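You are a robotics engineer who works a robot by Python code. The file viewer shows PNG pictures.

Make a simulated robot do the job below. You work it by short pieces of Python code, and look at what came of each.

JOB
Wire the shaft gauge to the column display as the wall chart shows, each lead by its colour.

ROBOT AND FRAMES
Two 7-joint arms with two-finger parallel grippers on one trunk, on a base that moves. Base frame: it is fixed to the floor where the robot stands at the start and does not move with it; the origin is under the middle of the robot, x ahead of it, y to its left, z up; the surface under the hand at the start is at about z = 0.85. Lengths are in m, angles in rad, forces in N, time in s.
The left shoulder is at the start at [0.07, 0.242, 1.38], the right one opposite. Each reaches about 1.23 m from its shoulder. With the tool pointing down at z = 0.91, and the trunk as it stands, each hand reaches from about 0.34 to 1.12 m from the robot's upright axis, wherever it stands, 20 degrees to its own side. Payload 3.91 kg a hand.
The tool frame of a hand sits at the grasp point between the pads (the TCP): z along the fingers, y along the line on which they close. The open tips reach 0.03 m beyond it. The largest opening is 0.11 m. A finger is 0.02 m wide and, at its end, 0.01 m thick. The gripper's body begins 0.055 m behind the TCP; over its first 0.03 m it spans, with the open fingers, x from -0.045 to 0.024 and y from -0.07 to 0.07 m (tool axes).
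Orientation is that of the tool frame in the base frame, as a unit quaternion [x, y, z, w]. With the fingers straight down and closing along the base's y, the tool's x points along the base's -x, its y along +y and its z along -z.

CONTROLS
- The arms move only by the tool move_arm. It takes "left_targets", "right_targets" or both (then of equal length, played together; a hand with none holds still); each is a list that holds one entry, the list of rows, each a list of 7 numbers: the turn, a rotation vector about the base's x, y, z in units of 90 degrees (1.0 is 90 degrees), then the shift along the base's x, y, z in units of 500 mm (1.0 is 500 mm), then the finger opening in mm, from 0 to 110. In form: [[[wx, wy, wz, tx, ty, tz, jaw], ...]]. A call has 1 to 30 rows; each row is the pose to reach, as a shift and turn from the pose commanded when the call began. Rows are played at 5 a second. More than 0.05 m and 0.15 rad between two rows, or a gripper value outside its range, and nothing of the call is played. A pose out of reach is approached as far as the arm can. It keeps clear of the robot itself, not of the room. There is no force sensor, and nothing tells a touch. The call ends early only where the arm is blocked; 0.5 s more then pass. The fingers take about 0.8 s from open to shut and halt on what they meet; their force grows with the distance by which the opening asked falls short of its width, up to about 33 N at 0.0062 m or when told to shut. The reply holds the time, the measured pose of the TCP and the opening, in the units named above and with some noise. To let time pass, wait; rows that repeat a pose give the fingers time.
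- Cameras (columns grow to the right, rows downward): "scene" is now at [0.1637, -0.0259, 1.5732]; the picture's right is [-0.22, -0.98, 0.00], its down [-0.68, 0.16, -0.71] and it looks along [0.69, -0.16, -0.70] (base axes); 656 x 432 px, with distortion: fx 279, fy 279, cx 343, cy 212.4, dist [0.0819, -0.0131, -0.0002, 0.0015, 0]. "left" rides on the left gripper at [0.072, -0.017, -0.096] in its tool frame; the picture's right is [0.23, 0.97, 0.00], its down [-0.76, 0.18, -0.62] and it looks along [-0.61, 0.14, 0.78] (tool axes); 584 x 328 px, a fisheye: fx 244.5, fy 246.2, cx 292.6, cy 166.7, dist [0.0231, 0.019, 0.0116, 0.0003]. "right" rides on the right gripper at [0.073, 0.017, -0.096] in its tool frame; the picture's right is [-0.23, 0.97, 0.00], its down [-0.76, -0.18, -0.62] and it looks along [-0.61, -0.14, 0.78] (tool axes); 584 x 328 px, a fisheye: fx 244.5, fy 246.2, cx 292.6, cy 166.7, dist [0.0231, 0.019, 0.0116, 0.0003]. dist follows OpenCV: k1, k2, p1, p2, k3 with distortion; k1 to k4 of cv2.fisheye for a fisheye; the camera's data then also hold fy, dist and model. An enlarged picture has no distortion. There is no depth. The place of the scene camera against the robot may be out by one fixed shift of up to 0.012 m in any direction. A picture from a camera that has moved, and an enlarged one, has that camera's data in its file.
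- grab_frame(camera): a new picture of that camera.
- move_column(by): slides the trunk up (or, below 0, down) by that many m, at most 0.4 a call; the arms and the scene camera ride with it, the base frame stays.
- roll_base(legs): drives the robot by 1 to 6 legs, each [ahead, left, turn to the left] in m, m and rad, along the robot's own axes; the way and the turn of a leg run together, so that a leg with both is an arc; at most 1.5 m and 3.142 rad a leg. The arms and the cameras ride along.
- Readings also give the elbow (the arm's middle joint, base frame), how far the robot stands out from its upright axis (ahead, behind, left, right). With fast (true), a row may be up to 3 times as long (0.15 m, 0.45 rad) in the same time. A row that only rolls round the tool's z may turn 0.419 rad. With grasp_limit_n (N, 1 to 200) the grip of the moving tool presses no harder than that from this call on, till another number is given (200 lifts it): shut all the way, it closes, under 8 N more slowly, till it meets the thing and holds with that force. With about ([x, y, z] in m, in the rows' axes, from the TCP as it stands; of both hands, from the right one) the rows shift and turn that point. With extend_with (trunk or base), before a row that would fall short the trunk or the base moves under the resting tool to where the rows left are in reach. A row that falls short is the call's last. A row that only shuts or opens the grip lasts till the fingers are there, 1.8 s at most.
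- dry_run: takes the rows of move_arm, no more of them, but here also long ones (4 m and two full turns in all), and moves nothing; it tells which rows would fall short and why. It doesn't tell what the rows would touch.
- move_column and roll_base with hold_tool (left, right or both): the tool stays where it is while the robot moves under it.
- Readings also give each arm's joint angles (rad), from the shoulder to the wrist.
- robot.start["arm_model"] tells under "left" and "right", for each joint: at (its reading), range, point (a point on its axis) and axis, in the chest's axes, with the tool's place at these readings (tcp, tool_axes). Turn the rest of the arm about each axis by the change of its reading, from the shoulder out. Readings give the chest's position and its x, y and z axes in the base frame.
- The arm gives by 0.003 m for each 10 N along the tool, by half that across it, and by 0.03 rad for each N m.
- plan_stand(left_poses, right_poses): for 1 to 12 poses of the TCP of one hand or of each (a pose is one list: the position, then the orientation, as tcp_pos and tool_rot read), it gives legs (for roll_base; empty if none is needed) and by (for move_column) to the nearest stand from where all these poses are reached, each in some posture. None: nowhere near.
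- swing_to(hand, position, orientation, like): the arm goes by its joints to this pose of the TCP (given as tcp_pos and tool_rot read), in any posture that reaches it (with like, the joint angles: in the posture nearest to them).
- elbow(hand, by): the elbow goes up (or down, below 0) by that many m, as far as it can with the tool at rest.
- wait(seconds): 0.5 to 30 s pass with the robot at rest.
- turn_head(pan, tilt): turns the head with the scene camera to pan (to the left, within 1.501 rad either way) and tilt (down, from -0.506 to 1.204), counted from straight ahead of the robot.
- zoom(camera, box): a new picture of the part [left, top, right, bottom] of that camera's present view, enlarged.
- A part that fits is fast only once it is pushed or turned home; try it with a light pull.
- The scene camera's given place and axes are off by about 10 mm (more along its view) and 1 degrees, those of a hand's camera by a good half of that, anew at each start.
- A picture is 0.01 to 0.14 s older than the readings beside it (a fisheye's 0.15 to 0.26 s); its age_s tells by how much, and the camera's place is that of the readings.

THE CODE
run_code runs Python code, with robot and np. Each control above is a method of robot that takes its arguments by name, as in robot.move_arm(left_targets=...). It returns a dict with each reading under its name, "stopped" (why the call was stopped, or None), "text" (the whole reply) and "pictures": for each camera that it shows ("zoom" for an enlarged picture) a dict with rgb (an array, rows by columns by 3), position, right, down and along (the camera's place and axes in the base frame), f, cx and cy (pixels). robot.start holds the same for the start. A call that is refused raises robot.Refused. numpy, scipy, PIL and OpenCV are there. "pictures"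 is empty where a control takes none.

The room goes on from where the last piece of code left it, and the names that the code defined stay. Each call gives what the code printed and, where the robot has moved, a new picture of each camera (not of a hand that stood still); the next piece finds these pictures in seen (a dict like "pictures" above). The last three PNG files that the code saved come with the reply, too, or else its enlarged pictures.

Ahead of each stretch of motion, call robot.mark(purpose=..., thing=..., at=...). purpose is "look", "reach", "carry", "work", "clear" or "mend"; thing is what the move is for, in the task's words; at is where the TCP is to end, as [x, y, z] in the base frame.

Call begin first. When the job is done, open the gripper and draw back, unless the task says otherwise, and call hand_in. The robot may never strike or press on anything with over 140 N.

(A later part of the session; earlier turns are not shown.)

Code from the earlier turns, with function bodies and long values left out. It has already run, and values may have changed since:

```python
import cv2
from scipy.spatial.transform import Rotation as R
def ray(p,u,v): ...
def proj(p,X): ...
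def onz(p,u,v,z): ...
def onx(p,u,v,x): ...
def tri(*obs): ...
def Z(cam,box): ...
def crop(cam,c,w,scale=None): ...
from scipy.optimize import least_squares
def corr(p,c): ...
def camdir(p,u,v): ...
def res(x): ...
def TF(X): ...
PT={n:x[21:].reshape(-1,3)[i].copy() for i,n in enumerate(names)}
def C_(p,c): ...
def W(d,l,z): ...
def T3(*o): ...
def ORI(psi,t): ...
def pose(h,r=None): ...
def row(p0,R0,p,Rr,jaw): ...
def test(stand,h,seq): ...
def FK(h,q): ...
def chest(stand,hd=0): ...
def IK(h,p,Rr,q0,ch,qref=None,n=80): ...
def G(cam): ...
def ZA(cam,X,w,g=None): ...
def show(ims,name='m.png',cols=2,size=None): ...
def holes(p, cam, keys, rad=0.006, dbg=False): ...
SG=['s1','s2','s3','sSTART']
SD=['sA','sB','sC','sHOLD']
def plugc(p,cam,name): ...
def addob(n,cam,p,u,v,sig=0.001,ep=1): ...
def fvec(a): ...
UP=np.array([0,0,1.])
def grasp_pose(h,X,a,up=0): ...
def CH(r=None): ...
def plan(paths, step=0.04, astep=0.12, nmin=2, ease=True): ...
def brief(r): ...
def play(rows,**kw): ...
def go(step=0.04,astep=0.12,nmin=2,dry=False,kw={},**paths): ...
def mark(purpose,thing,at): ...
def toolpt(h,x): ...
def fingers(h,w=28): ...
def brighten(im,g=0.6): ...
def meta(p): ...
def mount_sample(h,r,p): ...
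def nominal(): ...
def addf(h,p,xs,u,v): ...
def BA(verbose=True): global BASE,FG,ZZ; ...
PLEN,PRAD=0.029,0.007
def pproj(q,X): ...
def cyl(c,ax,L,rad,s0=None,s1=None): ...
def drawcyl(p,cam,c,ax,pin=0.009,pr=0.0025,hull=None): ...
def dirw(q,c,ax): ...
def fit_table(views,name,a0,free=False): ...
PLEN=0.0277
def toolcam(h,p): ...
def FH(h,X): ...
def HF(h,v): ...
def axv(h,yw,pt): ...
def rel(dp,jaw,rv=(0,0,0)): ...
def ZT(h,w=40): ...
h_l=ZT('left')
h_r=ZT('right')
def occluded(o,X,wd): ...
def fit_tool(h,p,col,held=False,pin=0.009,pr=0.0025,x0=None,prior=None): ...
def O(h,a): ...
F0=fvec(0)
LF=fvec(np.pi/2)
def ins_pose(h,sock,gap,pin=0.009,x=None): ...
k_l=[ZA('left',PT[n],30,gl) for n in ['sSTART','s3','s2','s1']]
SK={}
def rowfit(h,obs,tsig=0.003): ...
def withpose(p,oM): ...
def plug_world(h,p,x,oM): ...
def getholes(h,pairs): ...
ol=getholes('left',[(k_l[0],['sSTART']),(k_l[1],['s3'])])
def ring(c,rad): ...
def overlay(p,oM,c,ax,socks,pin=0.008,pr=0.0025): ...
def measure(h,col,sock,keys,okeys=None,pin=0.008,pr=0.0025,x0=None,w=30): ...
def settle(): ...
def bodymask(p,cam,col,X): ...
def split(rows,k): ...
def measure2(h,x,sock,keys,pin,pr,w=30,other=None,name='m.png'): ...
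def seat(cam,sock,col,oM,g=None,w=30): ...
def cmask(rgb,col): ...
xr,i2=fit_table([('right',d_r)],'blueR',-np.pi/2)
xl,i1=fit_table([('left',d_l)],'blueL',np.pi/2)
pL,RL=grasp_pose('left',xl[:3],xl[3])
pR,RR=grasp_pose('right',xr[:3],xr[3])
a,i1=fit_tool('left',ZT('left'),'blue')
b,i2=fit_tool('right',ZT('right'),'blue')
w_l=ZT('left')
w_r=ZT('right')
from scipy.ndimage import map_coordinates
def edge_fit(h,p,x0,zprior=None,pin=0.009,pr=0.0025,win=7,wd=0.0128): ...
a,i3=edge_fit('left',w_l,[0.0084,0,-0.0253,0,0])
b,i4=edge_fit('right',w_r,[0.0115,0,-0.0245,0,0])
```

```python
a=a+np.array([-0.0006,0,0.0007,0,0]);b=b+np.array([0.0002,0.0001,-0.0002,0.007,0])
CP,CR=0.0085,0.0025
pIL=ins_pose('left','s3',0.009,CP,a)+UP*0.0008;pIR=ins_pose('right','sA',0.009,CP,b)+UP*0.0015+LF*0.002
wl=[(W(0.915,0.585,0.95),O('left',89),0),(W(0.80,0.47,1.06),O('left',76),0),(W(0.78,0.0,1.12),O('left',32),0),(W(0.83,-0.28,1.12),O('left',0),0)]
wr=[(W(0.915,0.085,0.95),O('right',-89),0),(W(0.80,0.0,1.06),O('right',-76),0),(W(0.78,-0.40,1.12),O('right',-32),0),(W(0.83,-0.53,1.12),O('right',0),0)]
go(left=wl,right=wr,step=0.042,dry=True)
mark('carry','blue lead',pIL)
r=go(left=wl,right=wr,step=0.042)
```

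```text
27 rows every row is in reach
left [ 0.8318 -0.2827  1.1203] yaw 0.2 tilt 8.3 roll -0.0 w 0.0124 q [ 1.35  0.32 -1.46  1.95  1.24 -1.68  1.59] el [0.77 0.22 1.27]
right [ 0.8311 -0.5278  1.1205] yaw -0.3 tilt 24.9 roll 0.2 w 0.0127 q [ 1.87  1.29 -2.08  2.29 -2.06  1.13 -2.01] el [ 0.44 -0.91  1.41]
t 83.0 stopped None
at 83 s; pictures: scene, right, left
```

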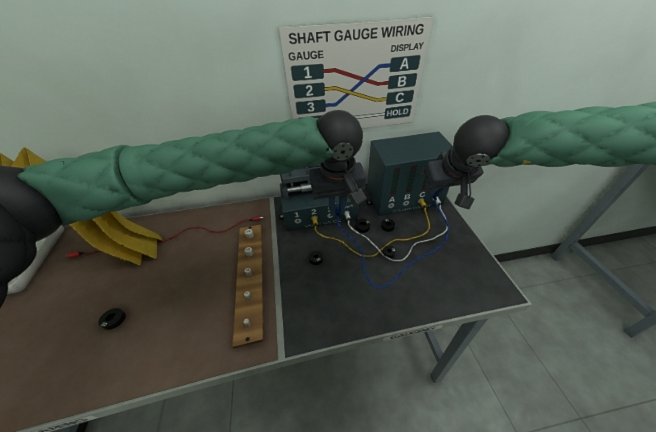

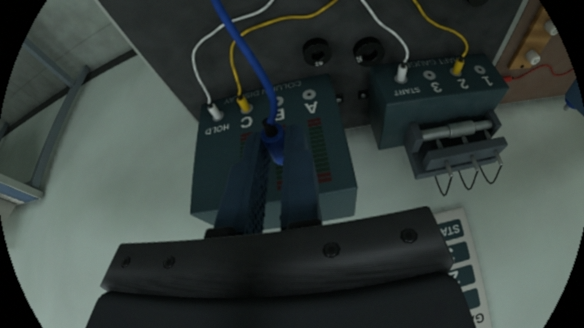

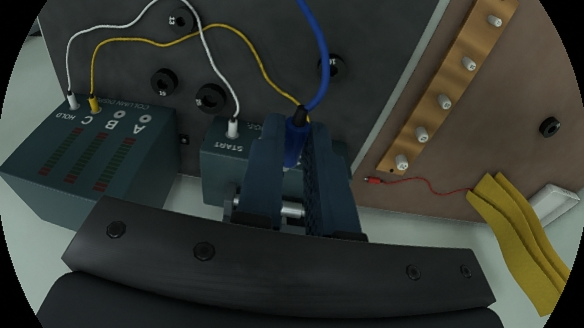

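```python
wl=[(W(0.935,-0.296,0.975),O('left',0),0),(pIL,O('left',0),0)];wr=[(W(0.93,-0.512,0.975),O('right',0),0),(pIR,O('right',0),0)]
r=go(left=wl,right=wr,step=0.032);r=settle();print(TF(pIL),TF(pIR))
DR=0.0111
def rimfit(h,pics,free_r=False,dbg=False,start=None):
    o,M=meta(C_(pics[0][0],h));x=np.zeros(7);x[6]=DR;T=np.linspace(0,2*np.pi,72,endpoint=False)
    IM=[cv2.GaussianBlur(p['rgb'],(0,0),0.8).astype(float) for p,n in pics]
    def cam(x): return o+x[:3],R.from_rotvec(x[3:6]).as_matrix()@M
    def pts(n,t,rad): return SK[n]+np.multiply.outer(rad*np.cos(t),LF)+np.multiply.outer(rad*np.sin(t),UP)
    for win in (0.004,0.0015,0.0008):
        S=[]
        for (p,n),im in zip(pics,IM):
            q=withpose(p,cam(x));H,Wd=im.shape[:2];rs=x[6]+np.linspace(-win-0.0007,win+0.0007,120);E=[]
            for t in T:
                uv=pproj(q,pts(n,t,rs))
                if uv.min()<1 or uv[:,0].max()>Wd-2 or uv[:,1].max()>H-2: continue
                c=np.stack([map_coordinates(im[...,k],[uv[:,1],uv[:,0]],order=1) for k in range(3)],1)
                g=c[:,0];st=max(2,int(0.00025/(rs[1]-rs[0])));dg=g[:-2*st]-g[2*st:];k=dg.argmax()+st;k2=int(0.0006/(rs[1]-rs[0]))
                if k-k2<0 or k+k2>=len(g): continue
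                ci,co=c[k-k2],c[k+k2]
                grey=ci[0]>0.78*ci[1] and ci[2]>0.8*ci[1] and ci[0]>1.9*co[0] and ci[0]>30
                teal=co[0]<0.8*co[1] and abs(co[2]-co[1])<0.14*co[1]+1.5
                if grey and teal:
                    seg=g[k-k2:k+k2+1];mid=(ci[0]+co[0])/2;j=np.argmax(seg<mid);fr=(seg[j-1]-mid)/(seg[j-1]-seg[j]);kk=k-k2+j-1+fr
                    E.append([np.interp(kk,np.arange(len(g)),uv[:,0]),np.interp(kk,np.arange(len(g)),uv[:,1])])
            if len(E)>=5:
                E=np.array(E);S.append((p,n,np.c_[(E[:,0]-p['cx'])/p['f'],(E[:,1]-p['cy'])/p['f'],np.ones(len(E))],E))
        def f(x):
            oo,MM=cam(x);r=[]
            for p,n,D,E in S:
                d=D@MM.T;s=((SK[n]-oo)@F0)/(d@F0);X=oo+d*s[:,None]-SK[n];r+=list((np.linalg.norm(X,axis=1)-x[6])/0.0002)
            return np.r_[r,x[:3]/0.003,x[3:6]/0.003,(x[6]-DR)/(0.001 if free_r else 0.00002)]
        s=least_squares(f,x,loss='soft_l1',x_scale=0.001);x=s.x
    print(h,'rim fit: shift',(TF(x[:3])*1000).round(1),'rot',np.degrees(TF(x[3:6])).round(2),'r %.5f cost %.1f'%(x[6],s.cost),{n:len(E) for p,n,D,E in S})
    return cam(x)
o1=rimfit('left',list(zip(k_l,['sSTART','s3','s2','s1'])),True);print(TF(o1[0]-rowfit('left',ol)[0])*1000)
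def measure3(h,x,sock,keys,pin,pr,w=30):
    g=G(h);pics=[(ZA(h,SK[n],w,g),n) for n in keys];oM=rimfit(h,pics);pz=ZA(h,SK[sock]-F0*0.022,48,g)
    c,ax=plug_world(h,pz,x,oM);tip=c+ax*(PLEN/2+pin);e=TF(tip-SK[sock])
    print(h,'tip rel socket (d,l,z) mm',(e*1000).round(1),'axis',TF(ax).round(3))
    return dict(c=c,ax=ax,oM=oM,e=e,g=g,ims=[overlay(pz,oM,c,ax,[sock],pin,pr)],pics=pics)
def cross(m,mo,ho,sock,pin,pr):
    p=ZA(ho,m['c']+m['ax']*0.008,24,mo['g']);return overlay(p,mo['oM'],m['c'],m['ax'],[sock],pin,pr)
ml=measure3('left',a,'s3',SG,CP,CR);mr=measure3('right',b,'sA',SD,CP,CR)
show([ml['ims'][0],mr['ims'][0],cross(ml,mr,'right','s3',CP,CR),cross(mr,ml,'left','sA',CP,CR)])
```

```text
left [ 0.9809 -0.2959  0.9197] yaw 0.1 tilt 8.2 roll 0.1 w 0.0124 q [ 1.21  0.22 -1.58  1.47  1.08 -1.4   1.29] el [0.76 0.17 1.19]
right [ 0.9771 -0.509   0.9182] yaw 0.3 tilt 25.0 roll -0.3 w 0.0127 q [ 1.58  0.96 -2.14  1.84 -2.23  0.82 -1.92] el [ 0.6  -0.82  1.36]
t 85.5 stopped None
left [ 0.9805 -0.2948  0.9187] yaw 0.1 tilt 8.2 roll 0.1 w 0.0124 q [ 1.21  0.22 -1.58  1.47  1.08 -1.4   1.29] el [0.76 0.17 1.19]
right [ 0.9769 -0.5098  0.9173] yaw 0.3 tilt 25.0 roll -0.3 w 0.0127 q [ 1.58  0.96 -2.14  1.84 -2.22  0.82 -1.92] el [ 0.6  -0.82  1.36]
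t 86.0 stopped None
[ 0.9811 -0.296   0.9189] [ 0.9771 -0.5093  0.919 ]
left rim fit: shift [-1.3 -0.5 -1.1] rot [-0.03 -0.    0.17] r 0.01106 cost 6.1 {'sSTART': 72, 's3': 72, 's2': 24, 's1': 15}
left cam shift mm [-1.  -0.1 -1.1] rot [-0.09  0.01  0.06] cost 0.4
[-0.3523 -0.4405  0.0271]
left rim fit: shift [-0.1  0.1 -1.2] rot [-0.05 -0.09 -0.02] r 0.01110 cost 12.6 {'s1': 72, 's2': 26, 's3': 30, 'sSTART': 55}
left tip rel socket (d,l,z) mm [-9.3 -0.  -1.6] axis [ 1.    -0.     0.001]
right rim fit: shift [-0.5 -0.5 -2.1] rot [ 0.1  -0.12 -0.03] r 0.01109 cost 11.6 {'sA': 21, 'sB': 53, 'sC': 54, 'sHOLD': 56}
right tip rel socket (d,l,z) mm [-8.4  1.1 -1.9] axis [ 1.    -0.002 -0.003]
at 86 s; pictures: scene, right, left, m.png
```

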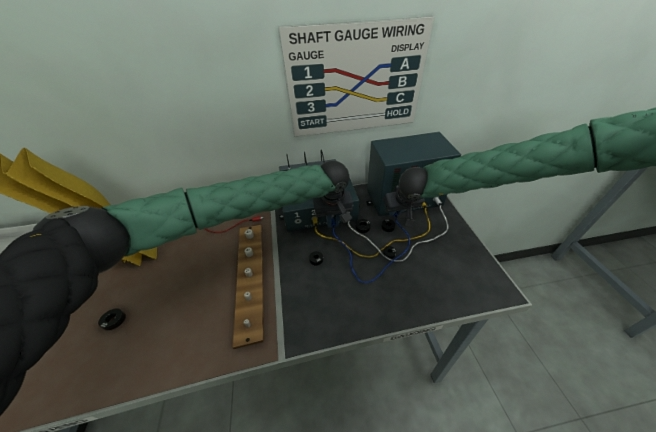

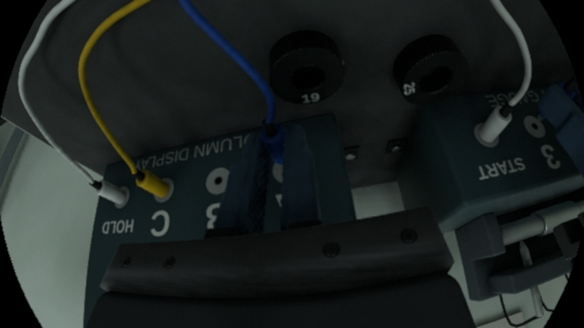

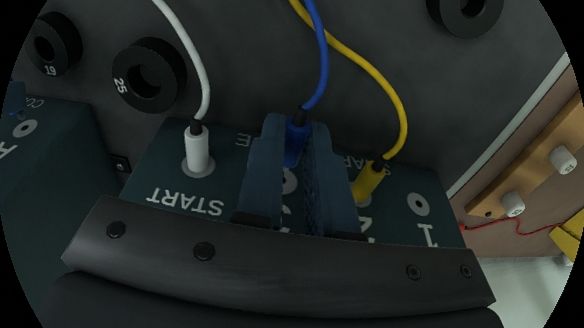

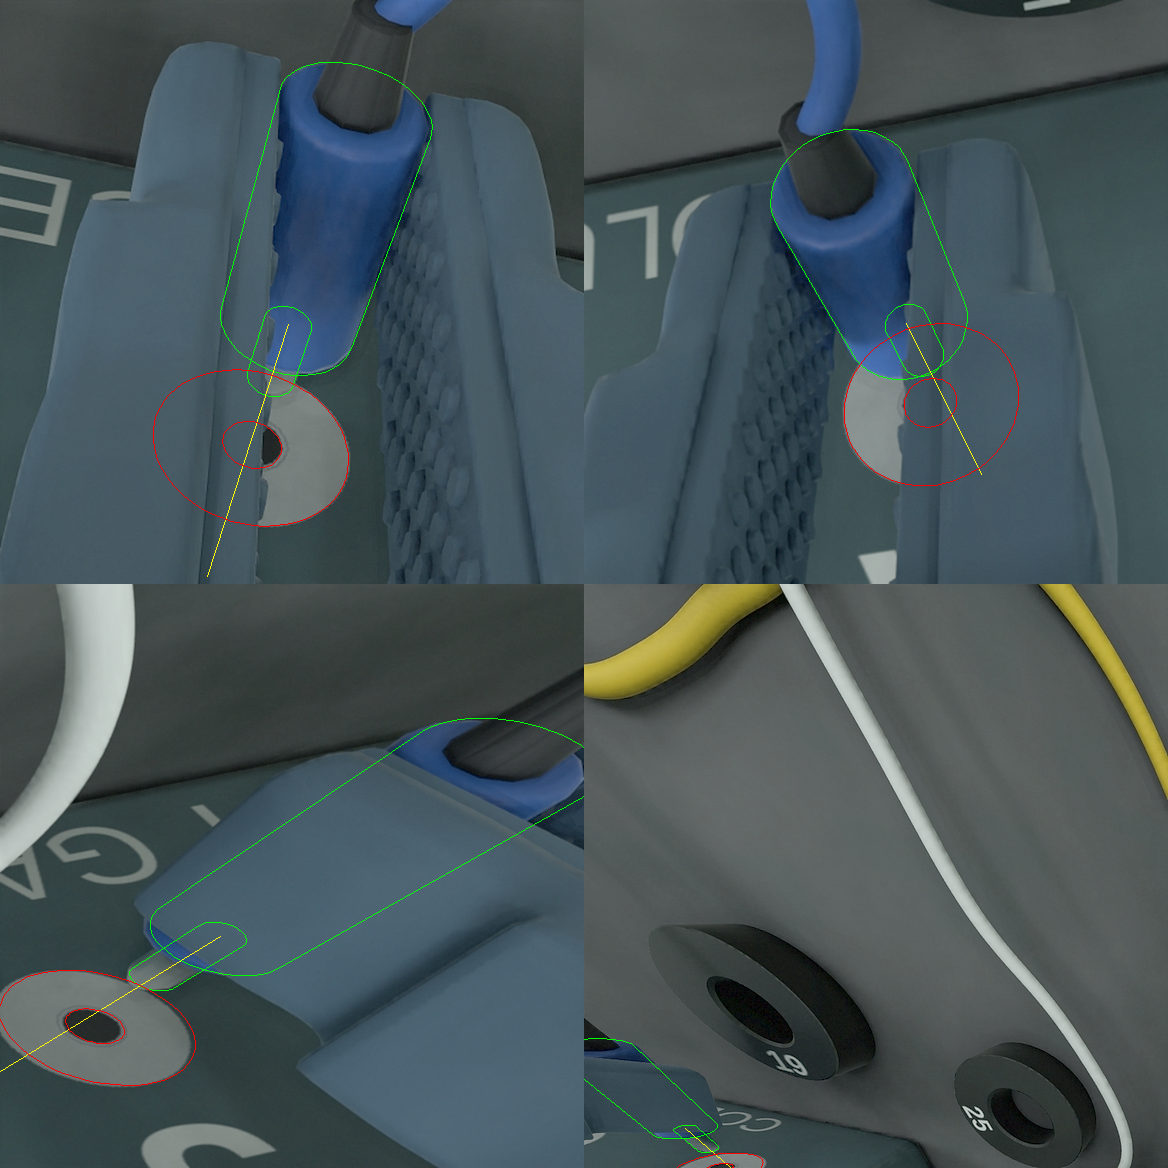

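```python
mark('work','blue lead plugs into 3 and A',pIL+F0*0.018)
dl=F0*0.0062+UP*0.0018;dr=F0*0.0054-LF*0.001+UP*0.002
r=play(dict(left_targets=[[rel(dl*s,0) for s in (0.55,1)]],right_targets=[[rel(dr*s,0) for s in (0.55,1)]]));r=settle()
ml=measure3('left',a,'s3',SG,CP,CR);mr=measure3('right',b,'sA',SD,CP,CR)
show([ml['ims'][0],mr['ims'][0],cross(ml,mr,'right','s3',CP,CR)])
```

```text
left [ 0.9873 -0.2954  0.9221] yaw 0.1 tilt 8.1 roll 0.1 w 0.0124 q [ 1.22  0.22 -1.58  1.46  1.09 -1.4   1.28] el [0.76 0.17 1.19]
right [ 0.9824 -0.5127  0.9211] yaw 0.3 tilt 25.0 roll -0.2 w 0.0127 q [ 1.59  0.96 -2.14  1.83 -2.21  0.82 -1.93] el [ 0.6  -0.82  1.36]
t 86.8 stopped None
left [ 0.9871 -0.2955  0.9222] yaw 0.1 tilt 8.2 roll 0.1 w 0.0124 q [ 1.22  0.22 -1.58  1.46  1.09 -1.4   1.28] el [0.76 0.17 1.19]
right [ 0.9823 -0.5126  0.9213] yaw 0.3 tilt 25.0 roll -0.2 w 0.0127 q [ 1.59  0.96 -2.14  1.83 -2.21  0.82 -1.93] el [ 0.6  -0.82  1.36]
t 87.3 stopped None
left rim fit: shift [-0.5 -0.6 -1.2] rot [-0.09 -0.1   0.12] r 0.01109 cost 16.0 {'s1': 72, 's2': 36, 's3': 25, 'sSTART': 56}
left tip rel socket (d,l,z) mm [-3.4  0.4  1.5] axis [1.    0.    0.002]
right rim fit: shift [-0.2  0.3 -1. ] rot [ 0.1  -0.11  0.03] r 0.01108 cost 9.2 {'sA': 12, 'sB': 55, 'sC': 54, 'sHOLD': 55}
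right tip rel socket (d,l,z) mm [-4.2 -1.9  1.1] axis [ 1.    -0.003 -0.003]
at 87 s; pictures: scene, right, left, m.png
```

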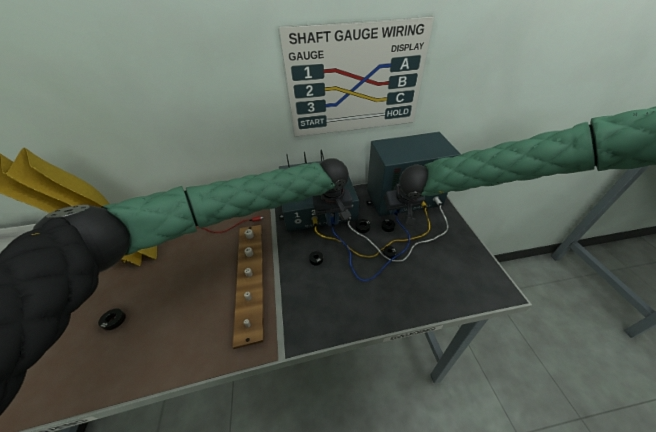

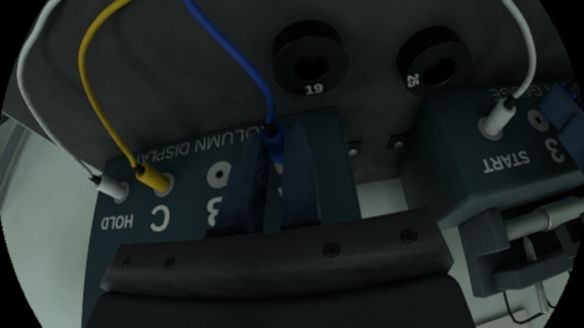

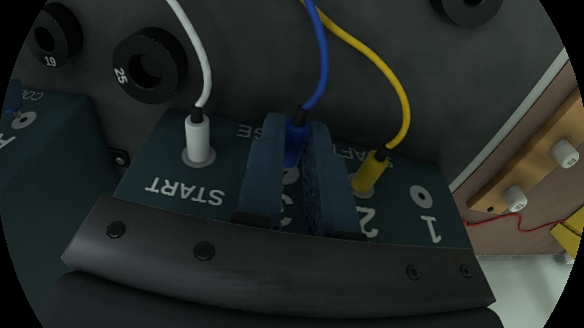

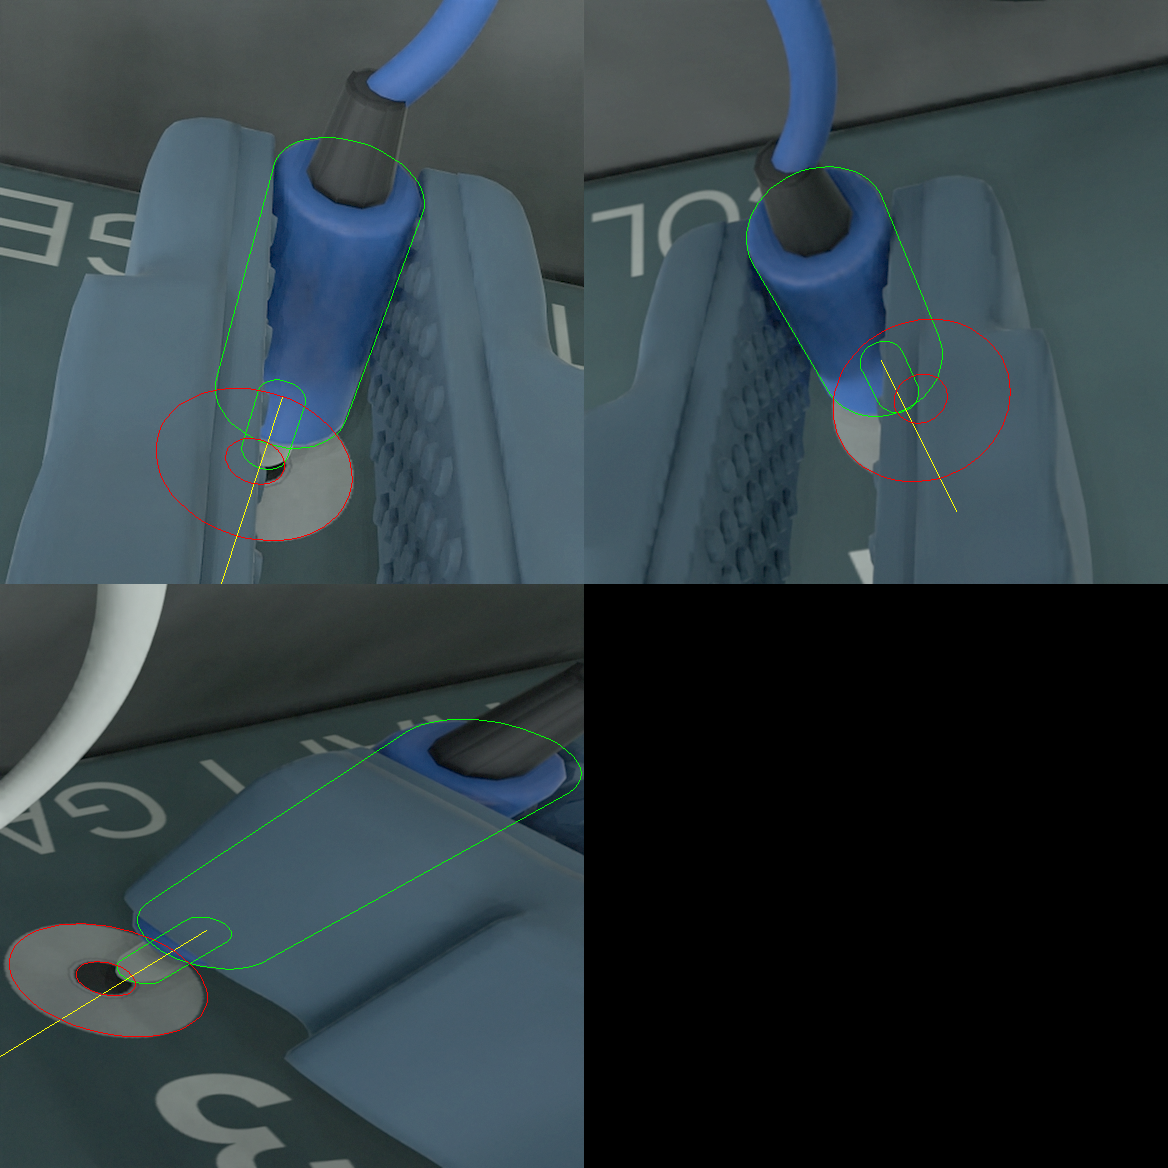

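```python
dl=F0*0.002-UP*0.0011-LF*0.0003;dr=F0*0.0025+LF*0.0014-UP*0.0008
r=play(dict(left_targets=[[rel(dl,0)]],right_targets=[[rel(dr,0)]]));r=settle()
ml=measure3('left',a,'s3',SG,CP,CR);mr=measure3('right',b,'sA',SD,CP,CR)
show([ml['ims'][0],mr['ims'][0]])
```

```text
left [ 0.9884 -0.2943  0.9203] yaw 0.1 tilt 8.2 roll 0.1 w 0.0124 q [ 1.22  0.22 -1.58  1.46  1.09 -1.4   1.28] el [0.76 0.17 1.19]
right [ 0.985  -0.5106  0.9198] yaw 0.4 tilt 25.0 roll -0.2 w 0.0127 q [ 1.58  0.95 -2.14  1.82 -2.21  0.82 -1.93] el [ 0.6  -0.82  1.36]
t 87.7 stopped None
left [ 0.9881 -0.2944  0.9206] yaw 0.1 tilt 8.2 roll 0.1 w 0.0124 q [ 1.22  0.22 -1.58  1.46  1.09 -1.4   1.28] el [0.76 0.17 1.19]
right [ 0.9848 -0.5107  0.92  ] yaw 0.4 tilt 25.1 roll -0.2 w 0.0127 q [ 1.58  0.95 -2.14  1.82 -2.21  0.82 -1.93] el [ 0.61 -0.82  1.36]
t 88.2 stopped None
left rim fit: shift [-0.6 -0.2 -1.3] rot [-0.04 -0.08  0.02] r 0.01110 cost 11.6 {'s1': 72, 's2': 37, 's3': 25, 'sSTART': 56}
left tip rel socket (d,l,z) mm [-1.9  0.4  0.6] axis [ 1.    -0.     0.002]
right rim fit: shift [ 0.2  0.1 -1.7] rot [ 0.04 -0.14  0.02] r 0.01109 cost 13.9 {'sA': 16, 'sB': 60, 'sC': 54, 'sHOLD': 56}
right tip rel socket (d,l,z) mm [-2.5 -0.9  0.2] axis [ 1.    -0.002 -0.003]
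at 88 s; pictures: scene, m.png
```

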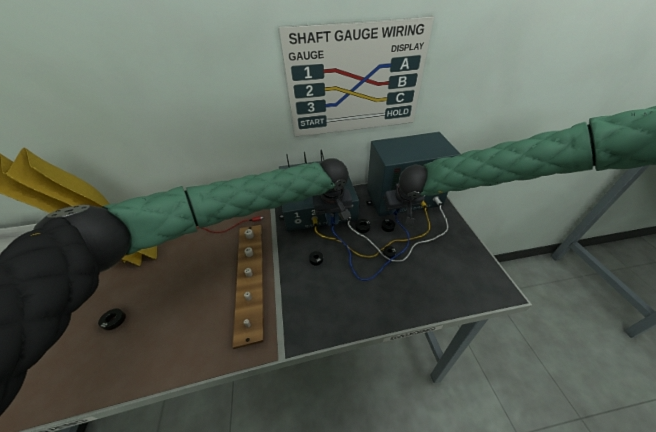

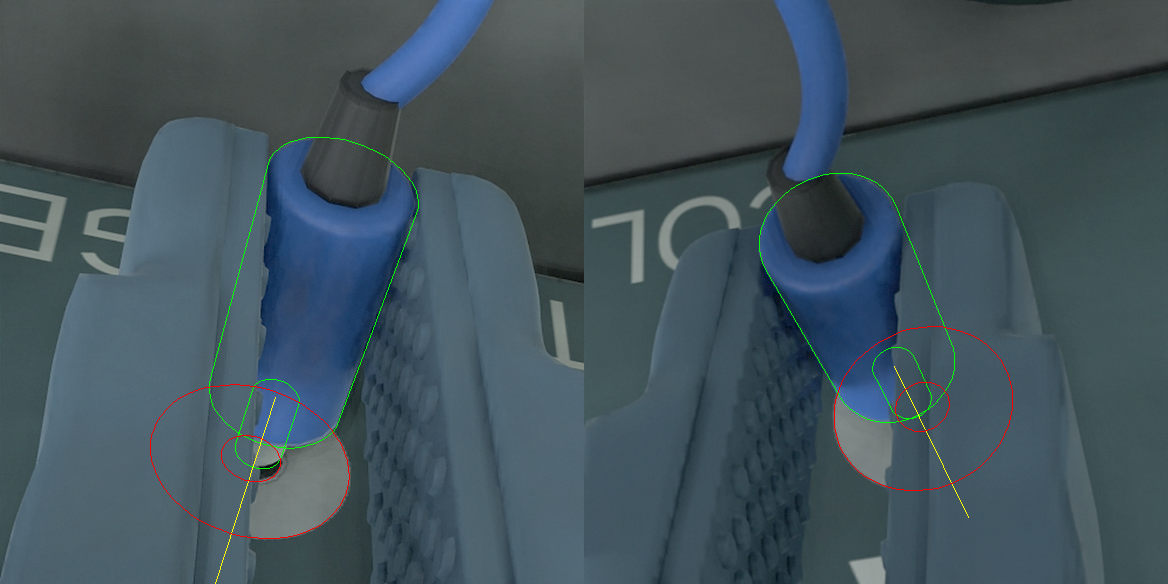

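```python
ol_=-UP*0.0004-LF*0.0003;or_=LF*0.0007
r=play(dict(left_targets=[[rel(ol_+F0*s,0) for s in (0.002,0.005,0.0085,0.012,0.0145)]],right_targets=[[rel(or_+F0*s,0) for s in (0.002,0.0055,0.009,0.0125,0.015)]]));r=settle()
ml=measure3('left',a,'s3',SG,CP,CR);mr=measure3('right',b,'sA',SD,CP,CR)
show([ml['ims'][0],mr['ims'][0],cross(ml,mr,'right','s3',CP,CR)])
```

```text
left [ 0.9999 -0.2951  0.9188] yaw 0.2 tilt 7.5 roll 0.3 w 0.0124 q [ 1.22  0.2  -1.57  1.41  1.1  -1.4   1.24] el [0.76 0.16 1.19]
right [ 0.9957 -0.5095  0.9195] yaw 0.4 tilt 24.7 roll -0.2 w 0.0127 q [ 1.58  0.93 -2.13  1.79 -2.18  0.81 -1.96] el [ 0.61 -0.82  1.36]
t 89.6 stopped None
left [ 0.9999 -0.2951  0.9188] yaw 0.2 tilt 7.4 roll 0.3 w 0.0124 q [ 1.22  0.2  -1.57  1.41  1.1  -1.4   1.24] el [0.76 0.16 1.19]
right [ 0.9957 -0.5095  0.9195] yaw 0.4 tilt 24.7 roll -0.2 w 0.0127 q [ 1.58  0.93 -2.13  1.79 -2.17  0.81 -1.96] el [ 0.61 -0.81  1.36]
t 90.1 stopped None
left rim fit: shift [ 0.  -0.8 -0.7] rot [-0.2  -0.09 -0.04] r 0.01109 cost 9.2 {'s1': 72, 's2': 54, 's3': 12, 'sSTART': 55}
left tip rel socket (d,l,z) mm [ 8.5 -0.   0.1] axis [ 1.    -0.001 -0.011]
right rim fit: shift [-1.1  0.2 -1.6] rot [ 0.21 -0.21  0.13] r 0.01109 cost 9.9 {'sA': 10, 'sB': 72, 'sC': 54, 'sHOLD': 55}
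right tip rel socket (d,l,z) mm [8.2 0.3 0.2] axis [ 1.    -0.001 -0.009]
at 90 s; pictures: scene, right, left, m.png
```

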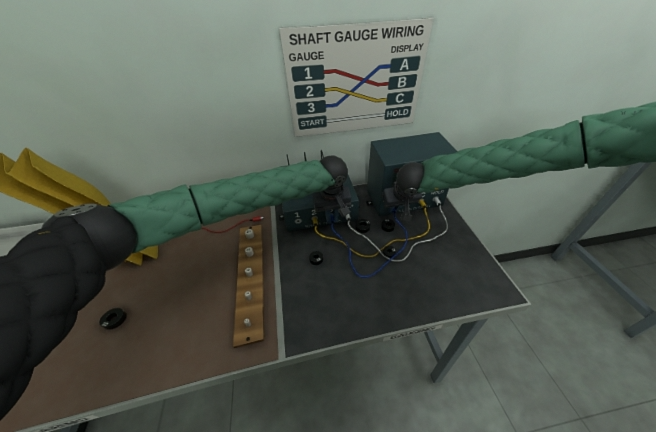

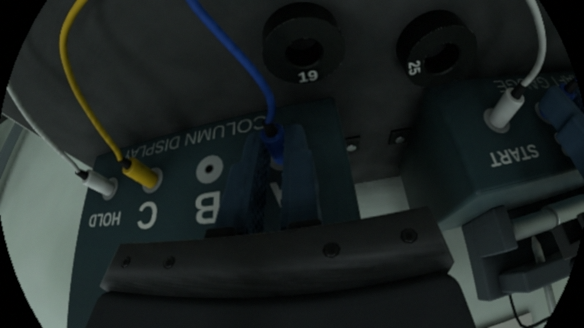

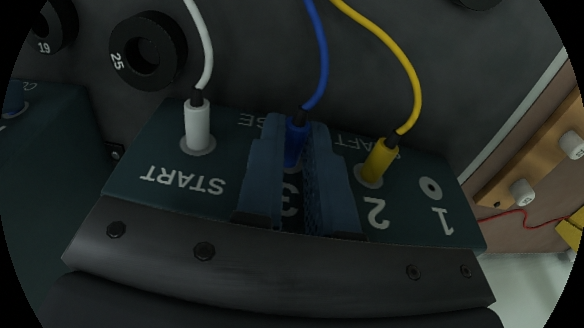

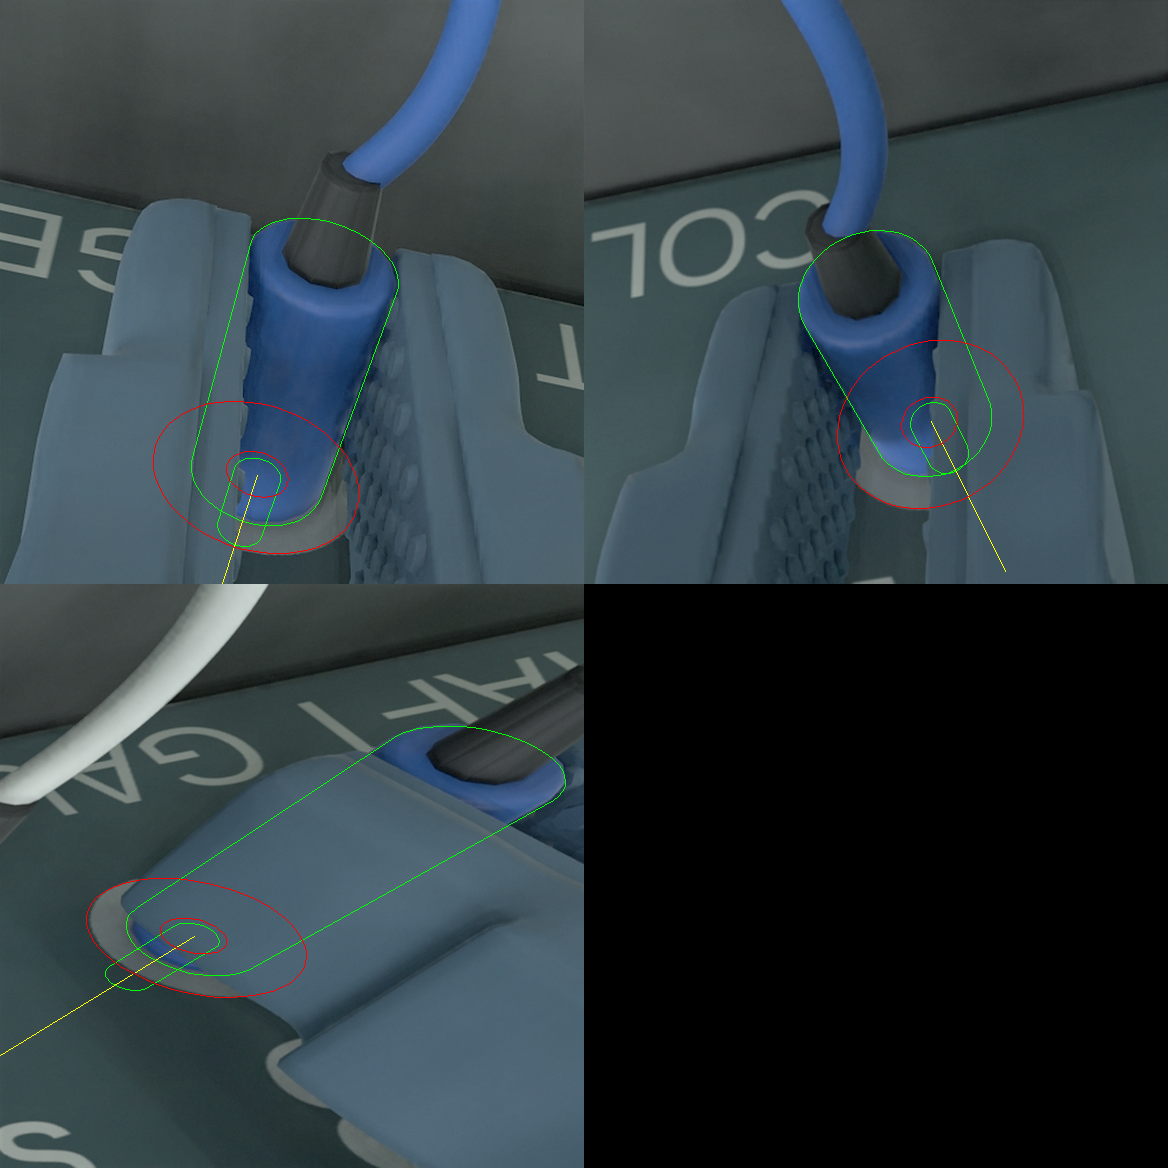

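```python
mark('clear','blue lead plugs in 3 and A',W(0.98,-0.295,0.96))
r=play(dict(left_targets=[[rel(-F0*0.003,0),rel(-F0*0.003,28)]],right_targets=[[rel(-F0*0.0035,0),rel(-F0*0.0035,28)]]))
pl0,_=pose('left');pr0,_=pose('right')
pR,RR=grasp_pose('right',PT['redR'],-np.pi/2,0.035)
wl=[(pl0+UP*0.035-F0*0.008,O('left',0),30),(W(0.88,-0.2,1.03),O('left',6),36),(W(0.79,0.13,1.04),O('left',30),36),(W(0.765,0.33,1.02),O('left',46),36),(W(0.76,0.38,1.0),O('left',50),36)]
wr=[(pr0+UP*0.03-F0*0.018,O('right',0),30),(W(0.91,-0.46,1.02),O('right',-10),34),(W(0.93,-0.16,1.03),O('right',-62),34),(W(1.06,-0.04,0.98),O('right',-87),32),(pR,RR,30)]
go(left=wl,right=wr,step=0.04,dry=True)
mark('reach','red lead',pR)
r=go(left=wl,right=wr,step=0.04);r=settle()
d_r=ZA('right',PT['redR'],40)
xr,i2=fit_table([('right',d_r)],'redR',-np.pi/2)
CB=W(1.04,0.33,0.87)
cl0=ZA('left',CB,60);cs0=ZA('scene',W(1.04,0.34,0.95),100)
show(i2+[cl0,cs0])
```

```text
left [ 1.0009 -0.2955  0.9192] yaw 0.2 tilt 7.9 roll 0.1 w 0.0284 q [ 1.22  0.21 -1.57  1.42  1.09 -1.4   1.25] el [0.76 0.16 1.19]
right [ 0.9951 -0.5096  0.9182] yaw 0.3 tilt 25.1 roll -0.4 w 0.0275 q [ 1.58  0.94 -2.13  1.8  -2.2   0.81 -1.94] el [ 0.61 -0.82  1.36]
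t 91.5 stopped None
23 rows every row is in reach
left [0.7582 0.3792 1.0009] yaw 49.5 tilt 8.0 roll -0.2 w 0.0353 q [ 1.06  1.49 -1.42  2.13  1.19 -1.28  1.57] el [0.33 0.62 1.34]
right [ 1.0986 -0.0345  0.9176] yaw -89.7 tilt 24.9 roll 0.1 w 0.0307 q [ 1.36 -0.07 -1.82  0.86 -1.83  1.61 -0.58] el [ 0.78 -0.33  1.25]
t 97.3 stopped None
left [0.7582 0.3795 1.0008] yaw 49.5 tilt 8.0 roll -0.2 w 0.0353 q [ 1.06  1.49 -1.42  2.13  1.19 -1.28  1.57] el [0.33 0.62 1.34]
right [ 1.0985 -0.0361  0.9175] yaw -89.7 tilt 24.9 roll 0.1 w 0.0307 q [ 1.36 -0.06 -1.82  0.87 -1.83  1.61 -0.58] el [ 0.79 -0.33  1.26]
t 97.8 stopped None
redR [ 1.1002 -0.0469  0.8566] heading -87.0 L 0.0277 r 0.0070 cost 3.5
at 98 s; pictures: scene, right, left, m.png
```

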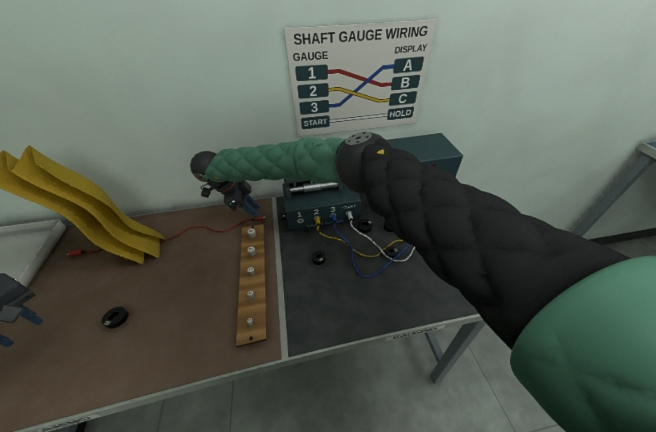

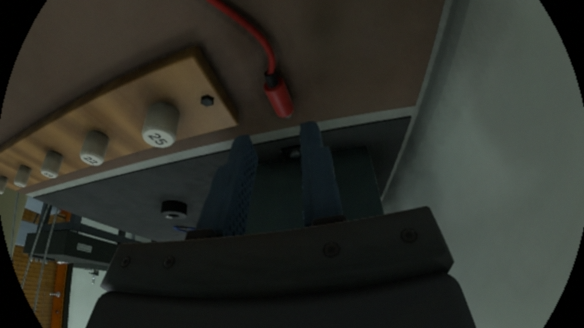

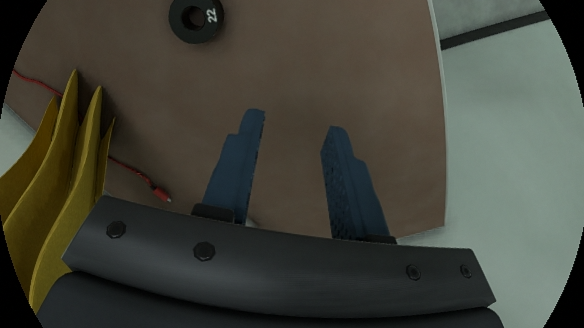

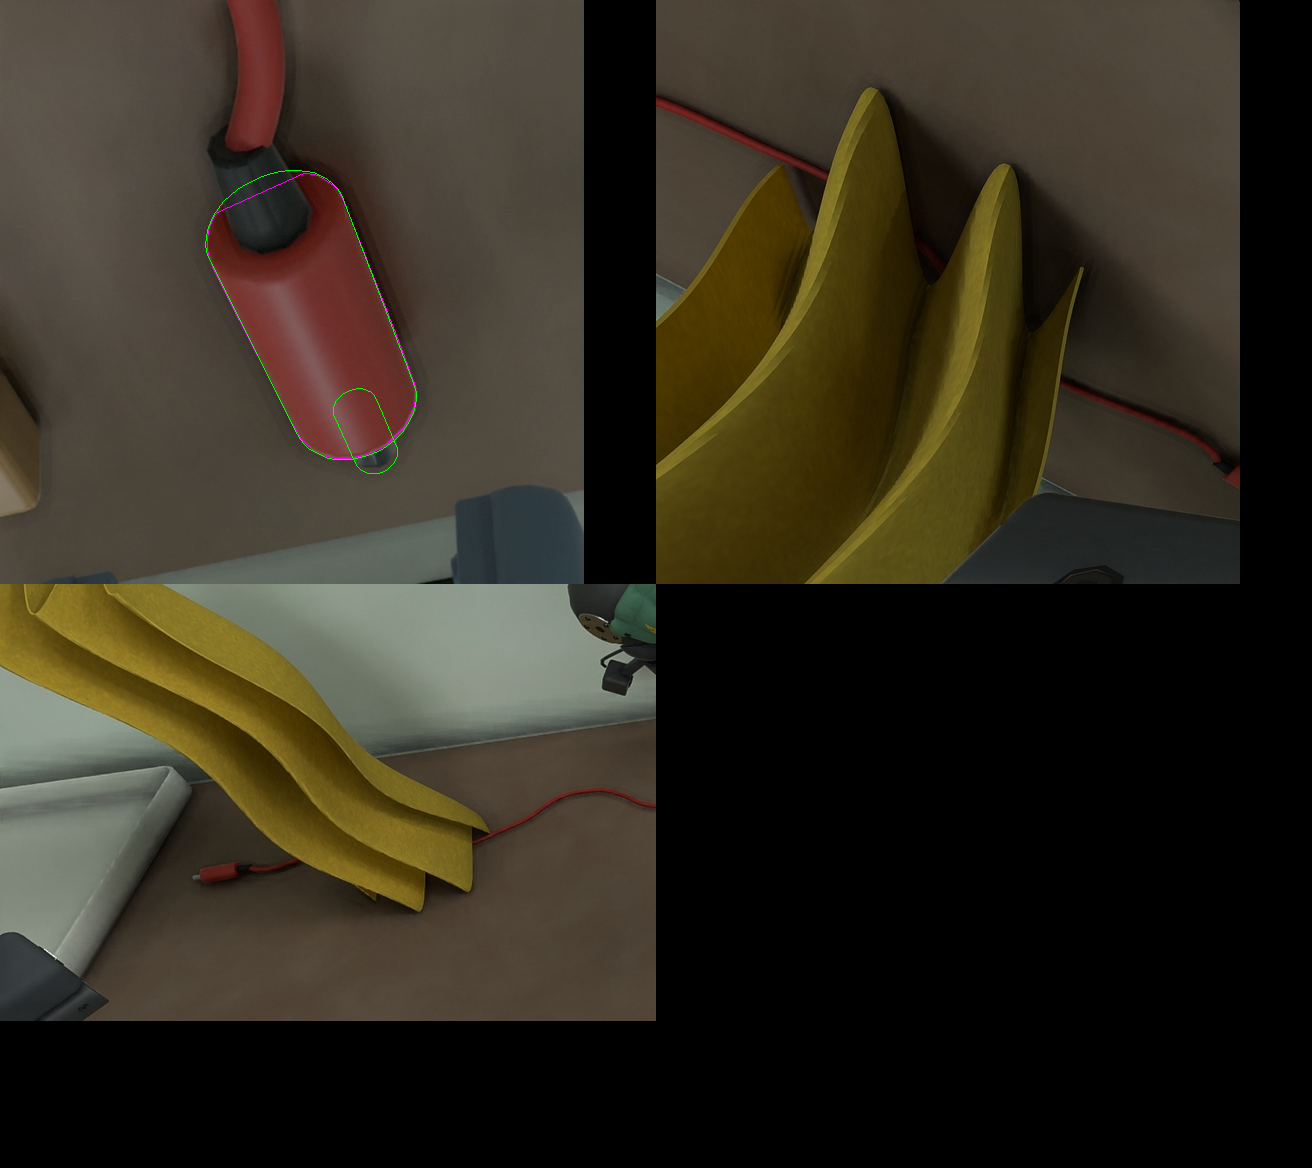

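```python
HOFF=0.0248
pR,RR=grasp_pose('right',xr[:3],xr[3])
mark('reach','red lead',pR)
r=go(right=[(pR,RR,25)],step=0.015);r=settle();print(TF(pR))
b,i2=fit_tool('right',ZT('right'),'red');show([i2],cols=1)
```

```text
left [0.7583 0.3795 1.0007] yaw 49.5 tilt 8.0 roll -0.2 w 0.0353 q [ 1.06  1.49 -1.42  2.13  1.19 -1.28  1.57] el [0.33 0.62 1.34]
right [ 1.1007 -0.0307  0.8805] yaw -87.2 tilt 25.3 roll 0.2 w 0.0249 q [ 1.32 -0.1  -1.85  0.79 -1.85  1.56 -0.63] el [ 0.78 -0.31  1.24]
t 99.6 stopped None
left [0.7583 0.3793 1.0008] yaw 49.5 tilt 8.0 roll -0.2 w 0.0353 q [ 1.06  1.49 -1.42  2.13  1.19 -1.28  1.57] el [0.33 0.62 1.34]
right [ 1.1007 -0.0307  0.8805] yaw -87.2 tilt 25.1 roll 0.2 w 0.0249 q [ 1.32 -0.1  -1.85  0.79 -1.85  1.56 -0.63] el [ 0.78 -0.31  1.24]
t 100.1 stopped None
[ 1.0995 -0.0339  0.8814]
right plug fwd,left,up mm [ 15.9   0.1 -25.6] yaw,pitch [ 0.4 -0. ] cost 4.6 48
at 100 s; pictures: scene, right, m.png
```

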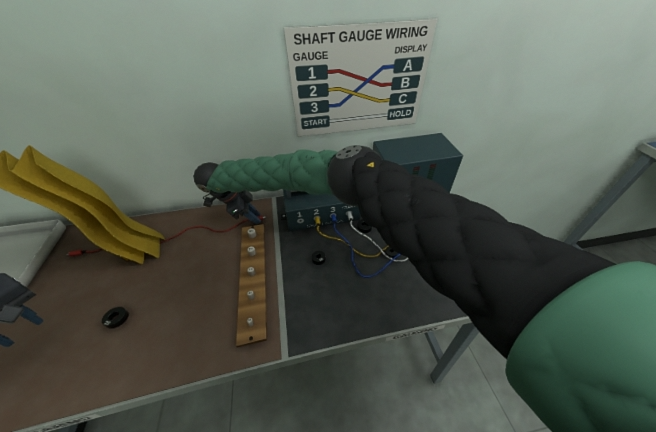

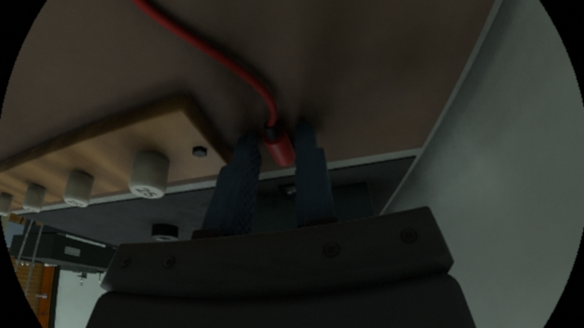

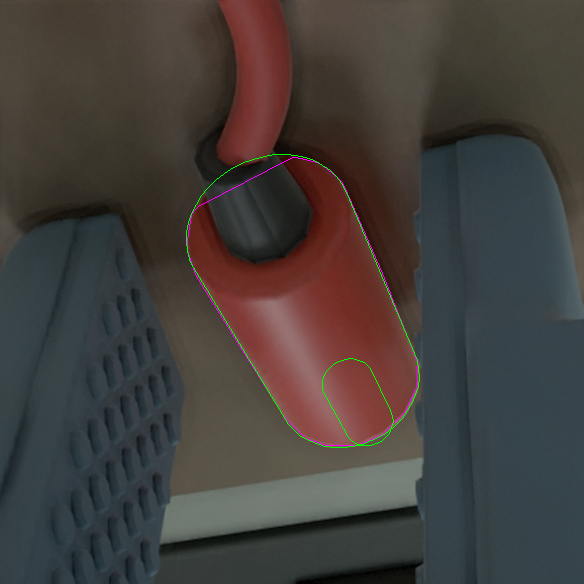

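```python
r=play(dict(right_targets=[[rel([0,0,0],0)]]));r=settle()
w_r=ZT('right');b,i4=edge_fit('right',w_r,[0.0135,0,-0.0242,0,0])
BOX=[20,40,190,210];cl0=Z('left',BOX);cs0=Z('scene',[0,130,190,290])
tgt=W(1.04,-0.085,0.965)
mark('carry','red lead',tgt)
r=go(right=[(W(1.095,-0.04,0.915),O('right',-88),0),(tgt,O('right',-92),0)],step=0.015);r=settle()
cl1=Z('left',BOX);cs1=Z('scene',[0,130,190,290])
show([brighten(cl0['rgb'],0.8),brighten(cl1['rgb'],0.8),cs0,cs1]);show([i4,np.clip(abs(cl0['rgb'].astype(int)-cl1['rgb'])*5,0,255).astype(np.uint8)],'m2.png')
```

```text
left [0.7583 0.3793 1.0008] yaw 49.5 tilt 8.0 roll -0.2 w 0.0353 q [ 1.06  1.49 -1.42  2.13  1.19 -1.28  1.57] el [0.33 0.62 1.34]
right [ 1.1007 -0.031   0.8806] yaw -87.2 tilt 25.3 roll 0.0 w 0.0119 q [ 1.32 -0.1  -1.85  0.79 -1.85  1.56 -0.63] el [ 0.78 -0.31  1.24]
t 100.9 stopped None
left [0.7583 0.3794 1.0008] yaw 49.5 tilt 8.0 roll -0.2 w 0.0353 q [ 1.06  1.49 -1.42  2.13  1.19 -1.28  1.57] el [0.33 0.62 1.34]
right [ 1.1007 -0.0309  0.8807] yaw -87.2 tilt 25.3 roll 0.0 w 0.0119 q [ 1.32 -0.1  -1.85  0.79 -1.85  1.56 -0.63] el [ 0.78 -0.31  1.24]
t 101.4 stopped None
right plug fwd,left,up mm [ 13.6   0.  -23.6] yaw,pitch [-0.4 -1.3] cost 1.5 16
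left [0.7583 0.3794 1.0008] yaw 49.5 tilt 8.0 roll -0.2 w 0.0353 q [ 1.06  1.49 -1.42  2.12  1.19 -1.28  1.57] el [0.33 0.62 1.34]
right [ 1.0402 -0.0847  0.9656] yaw -91.8 tilt 24.7 roll -0.1 w 0.0119 q [ 1.43  0.12 -1.8   1.23 -1.8   1.68 -0.39] el [ 0.8  -0.43  1.29]
t 104.1 stopped None
left [0.7582 0.3792 1.0009] yaw 49.5 tilt 8.0 roll -0.2 w 0.0353 q [ 1.06  1.49 -1.42  2.13  1.19 -1.28  1.57] el [0.33 0.62 1.34]
right [ 1.0401 -0.0852  0.966 ] yaw -91.8 tilt 24.6 roll -0.0 w 0.0119 q [ 1.43  0.12 -1.8   1.23 -1.8   1.68 -0.39] el [ 0.8  -0.43  1.29]
t 104.6 stopped None
at 105 s; pictures: scene, right, m.png, m2.png
```

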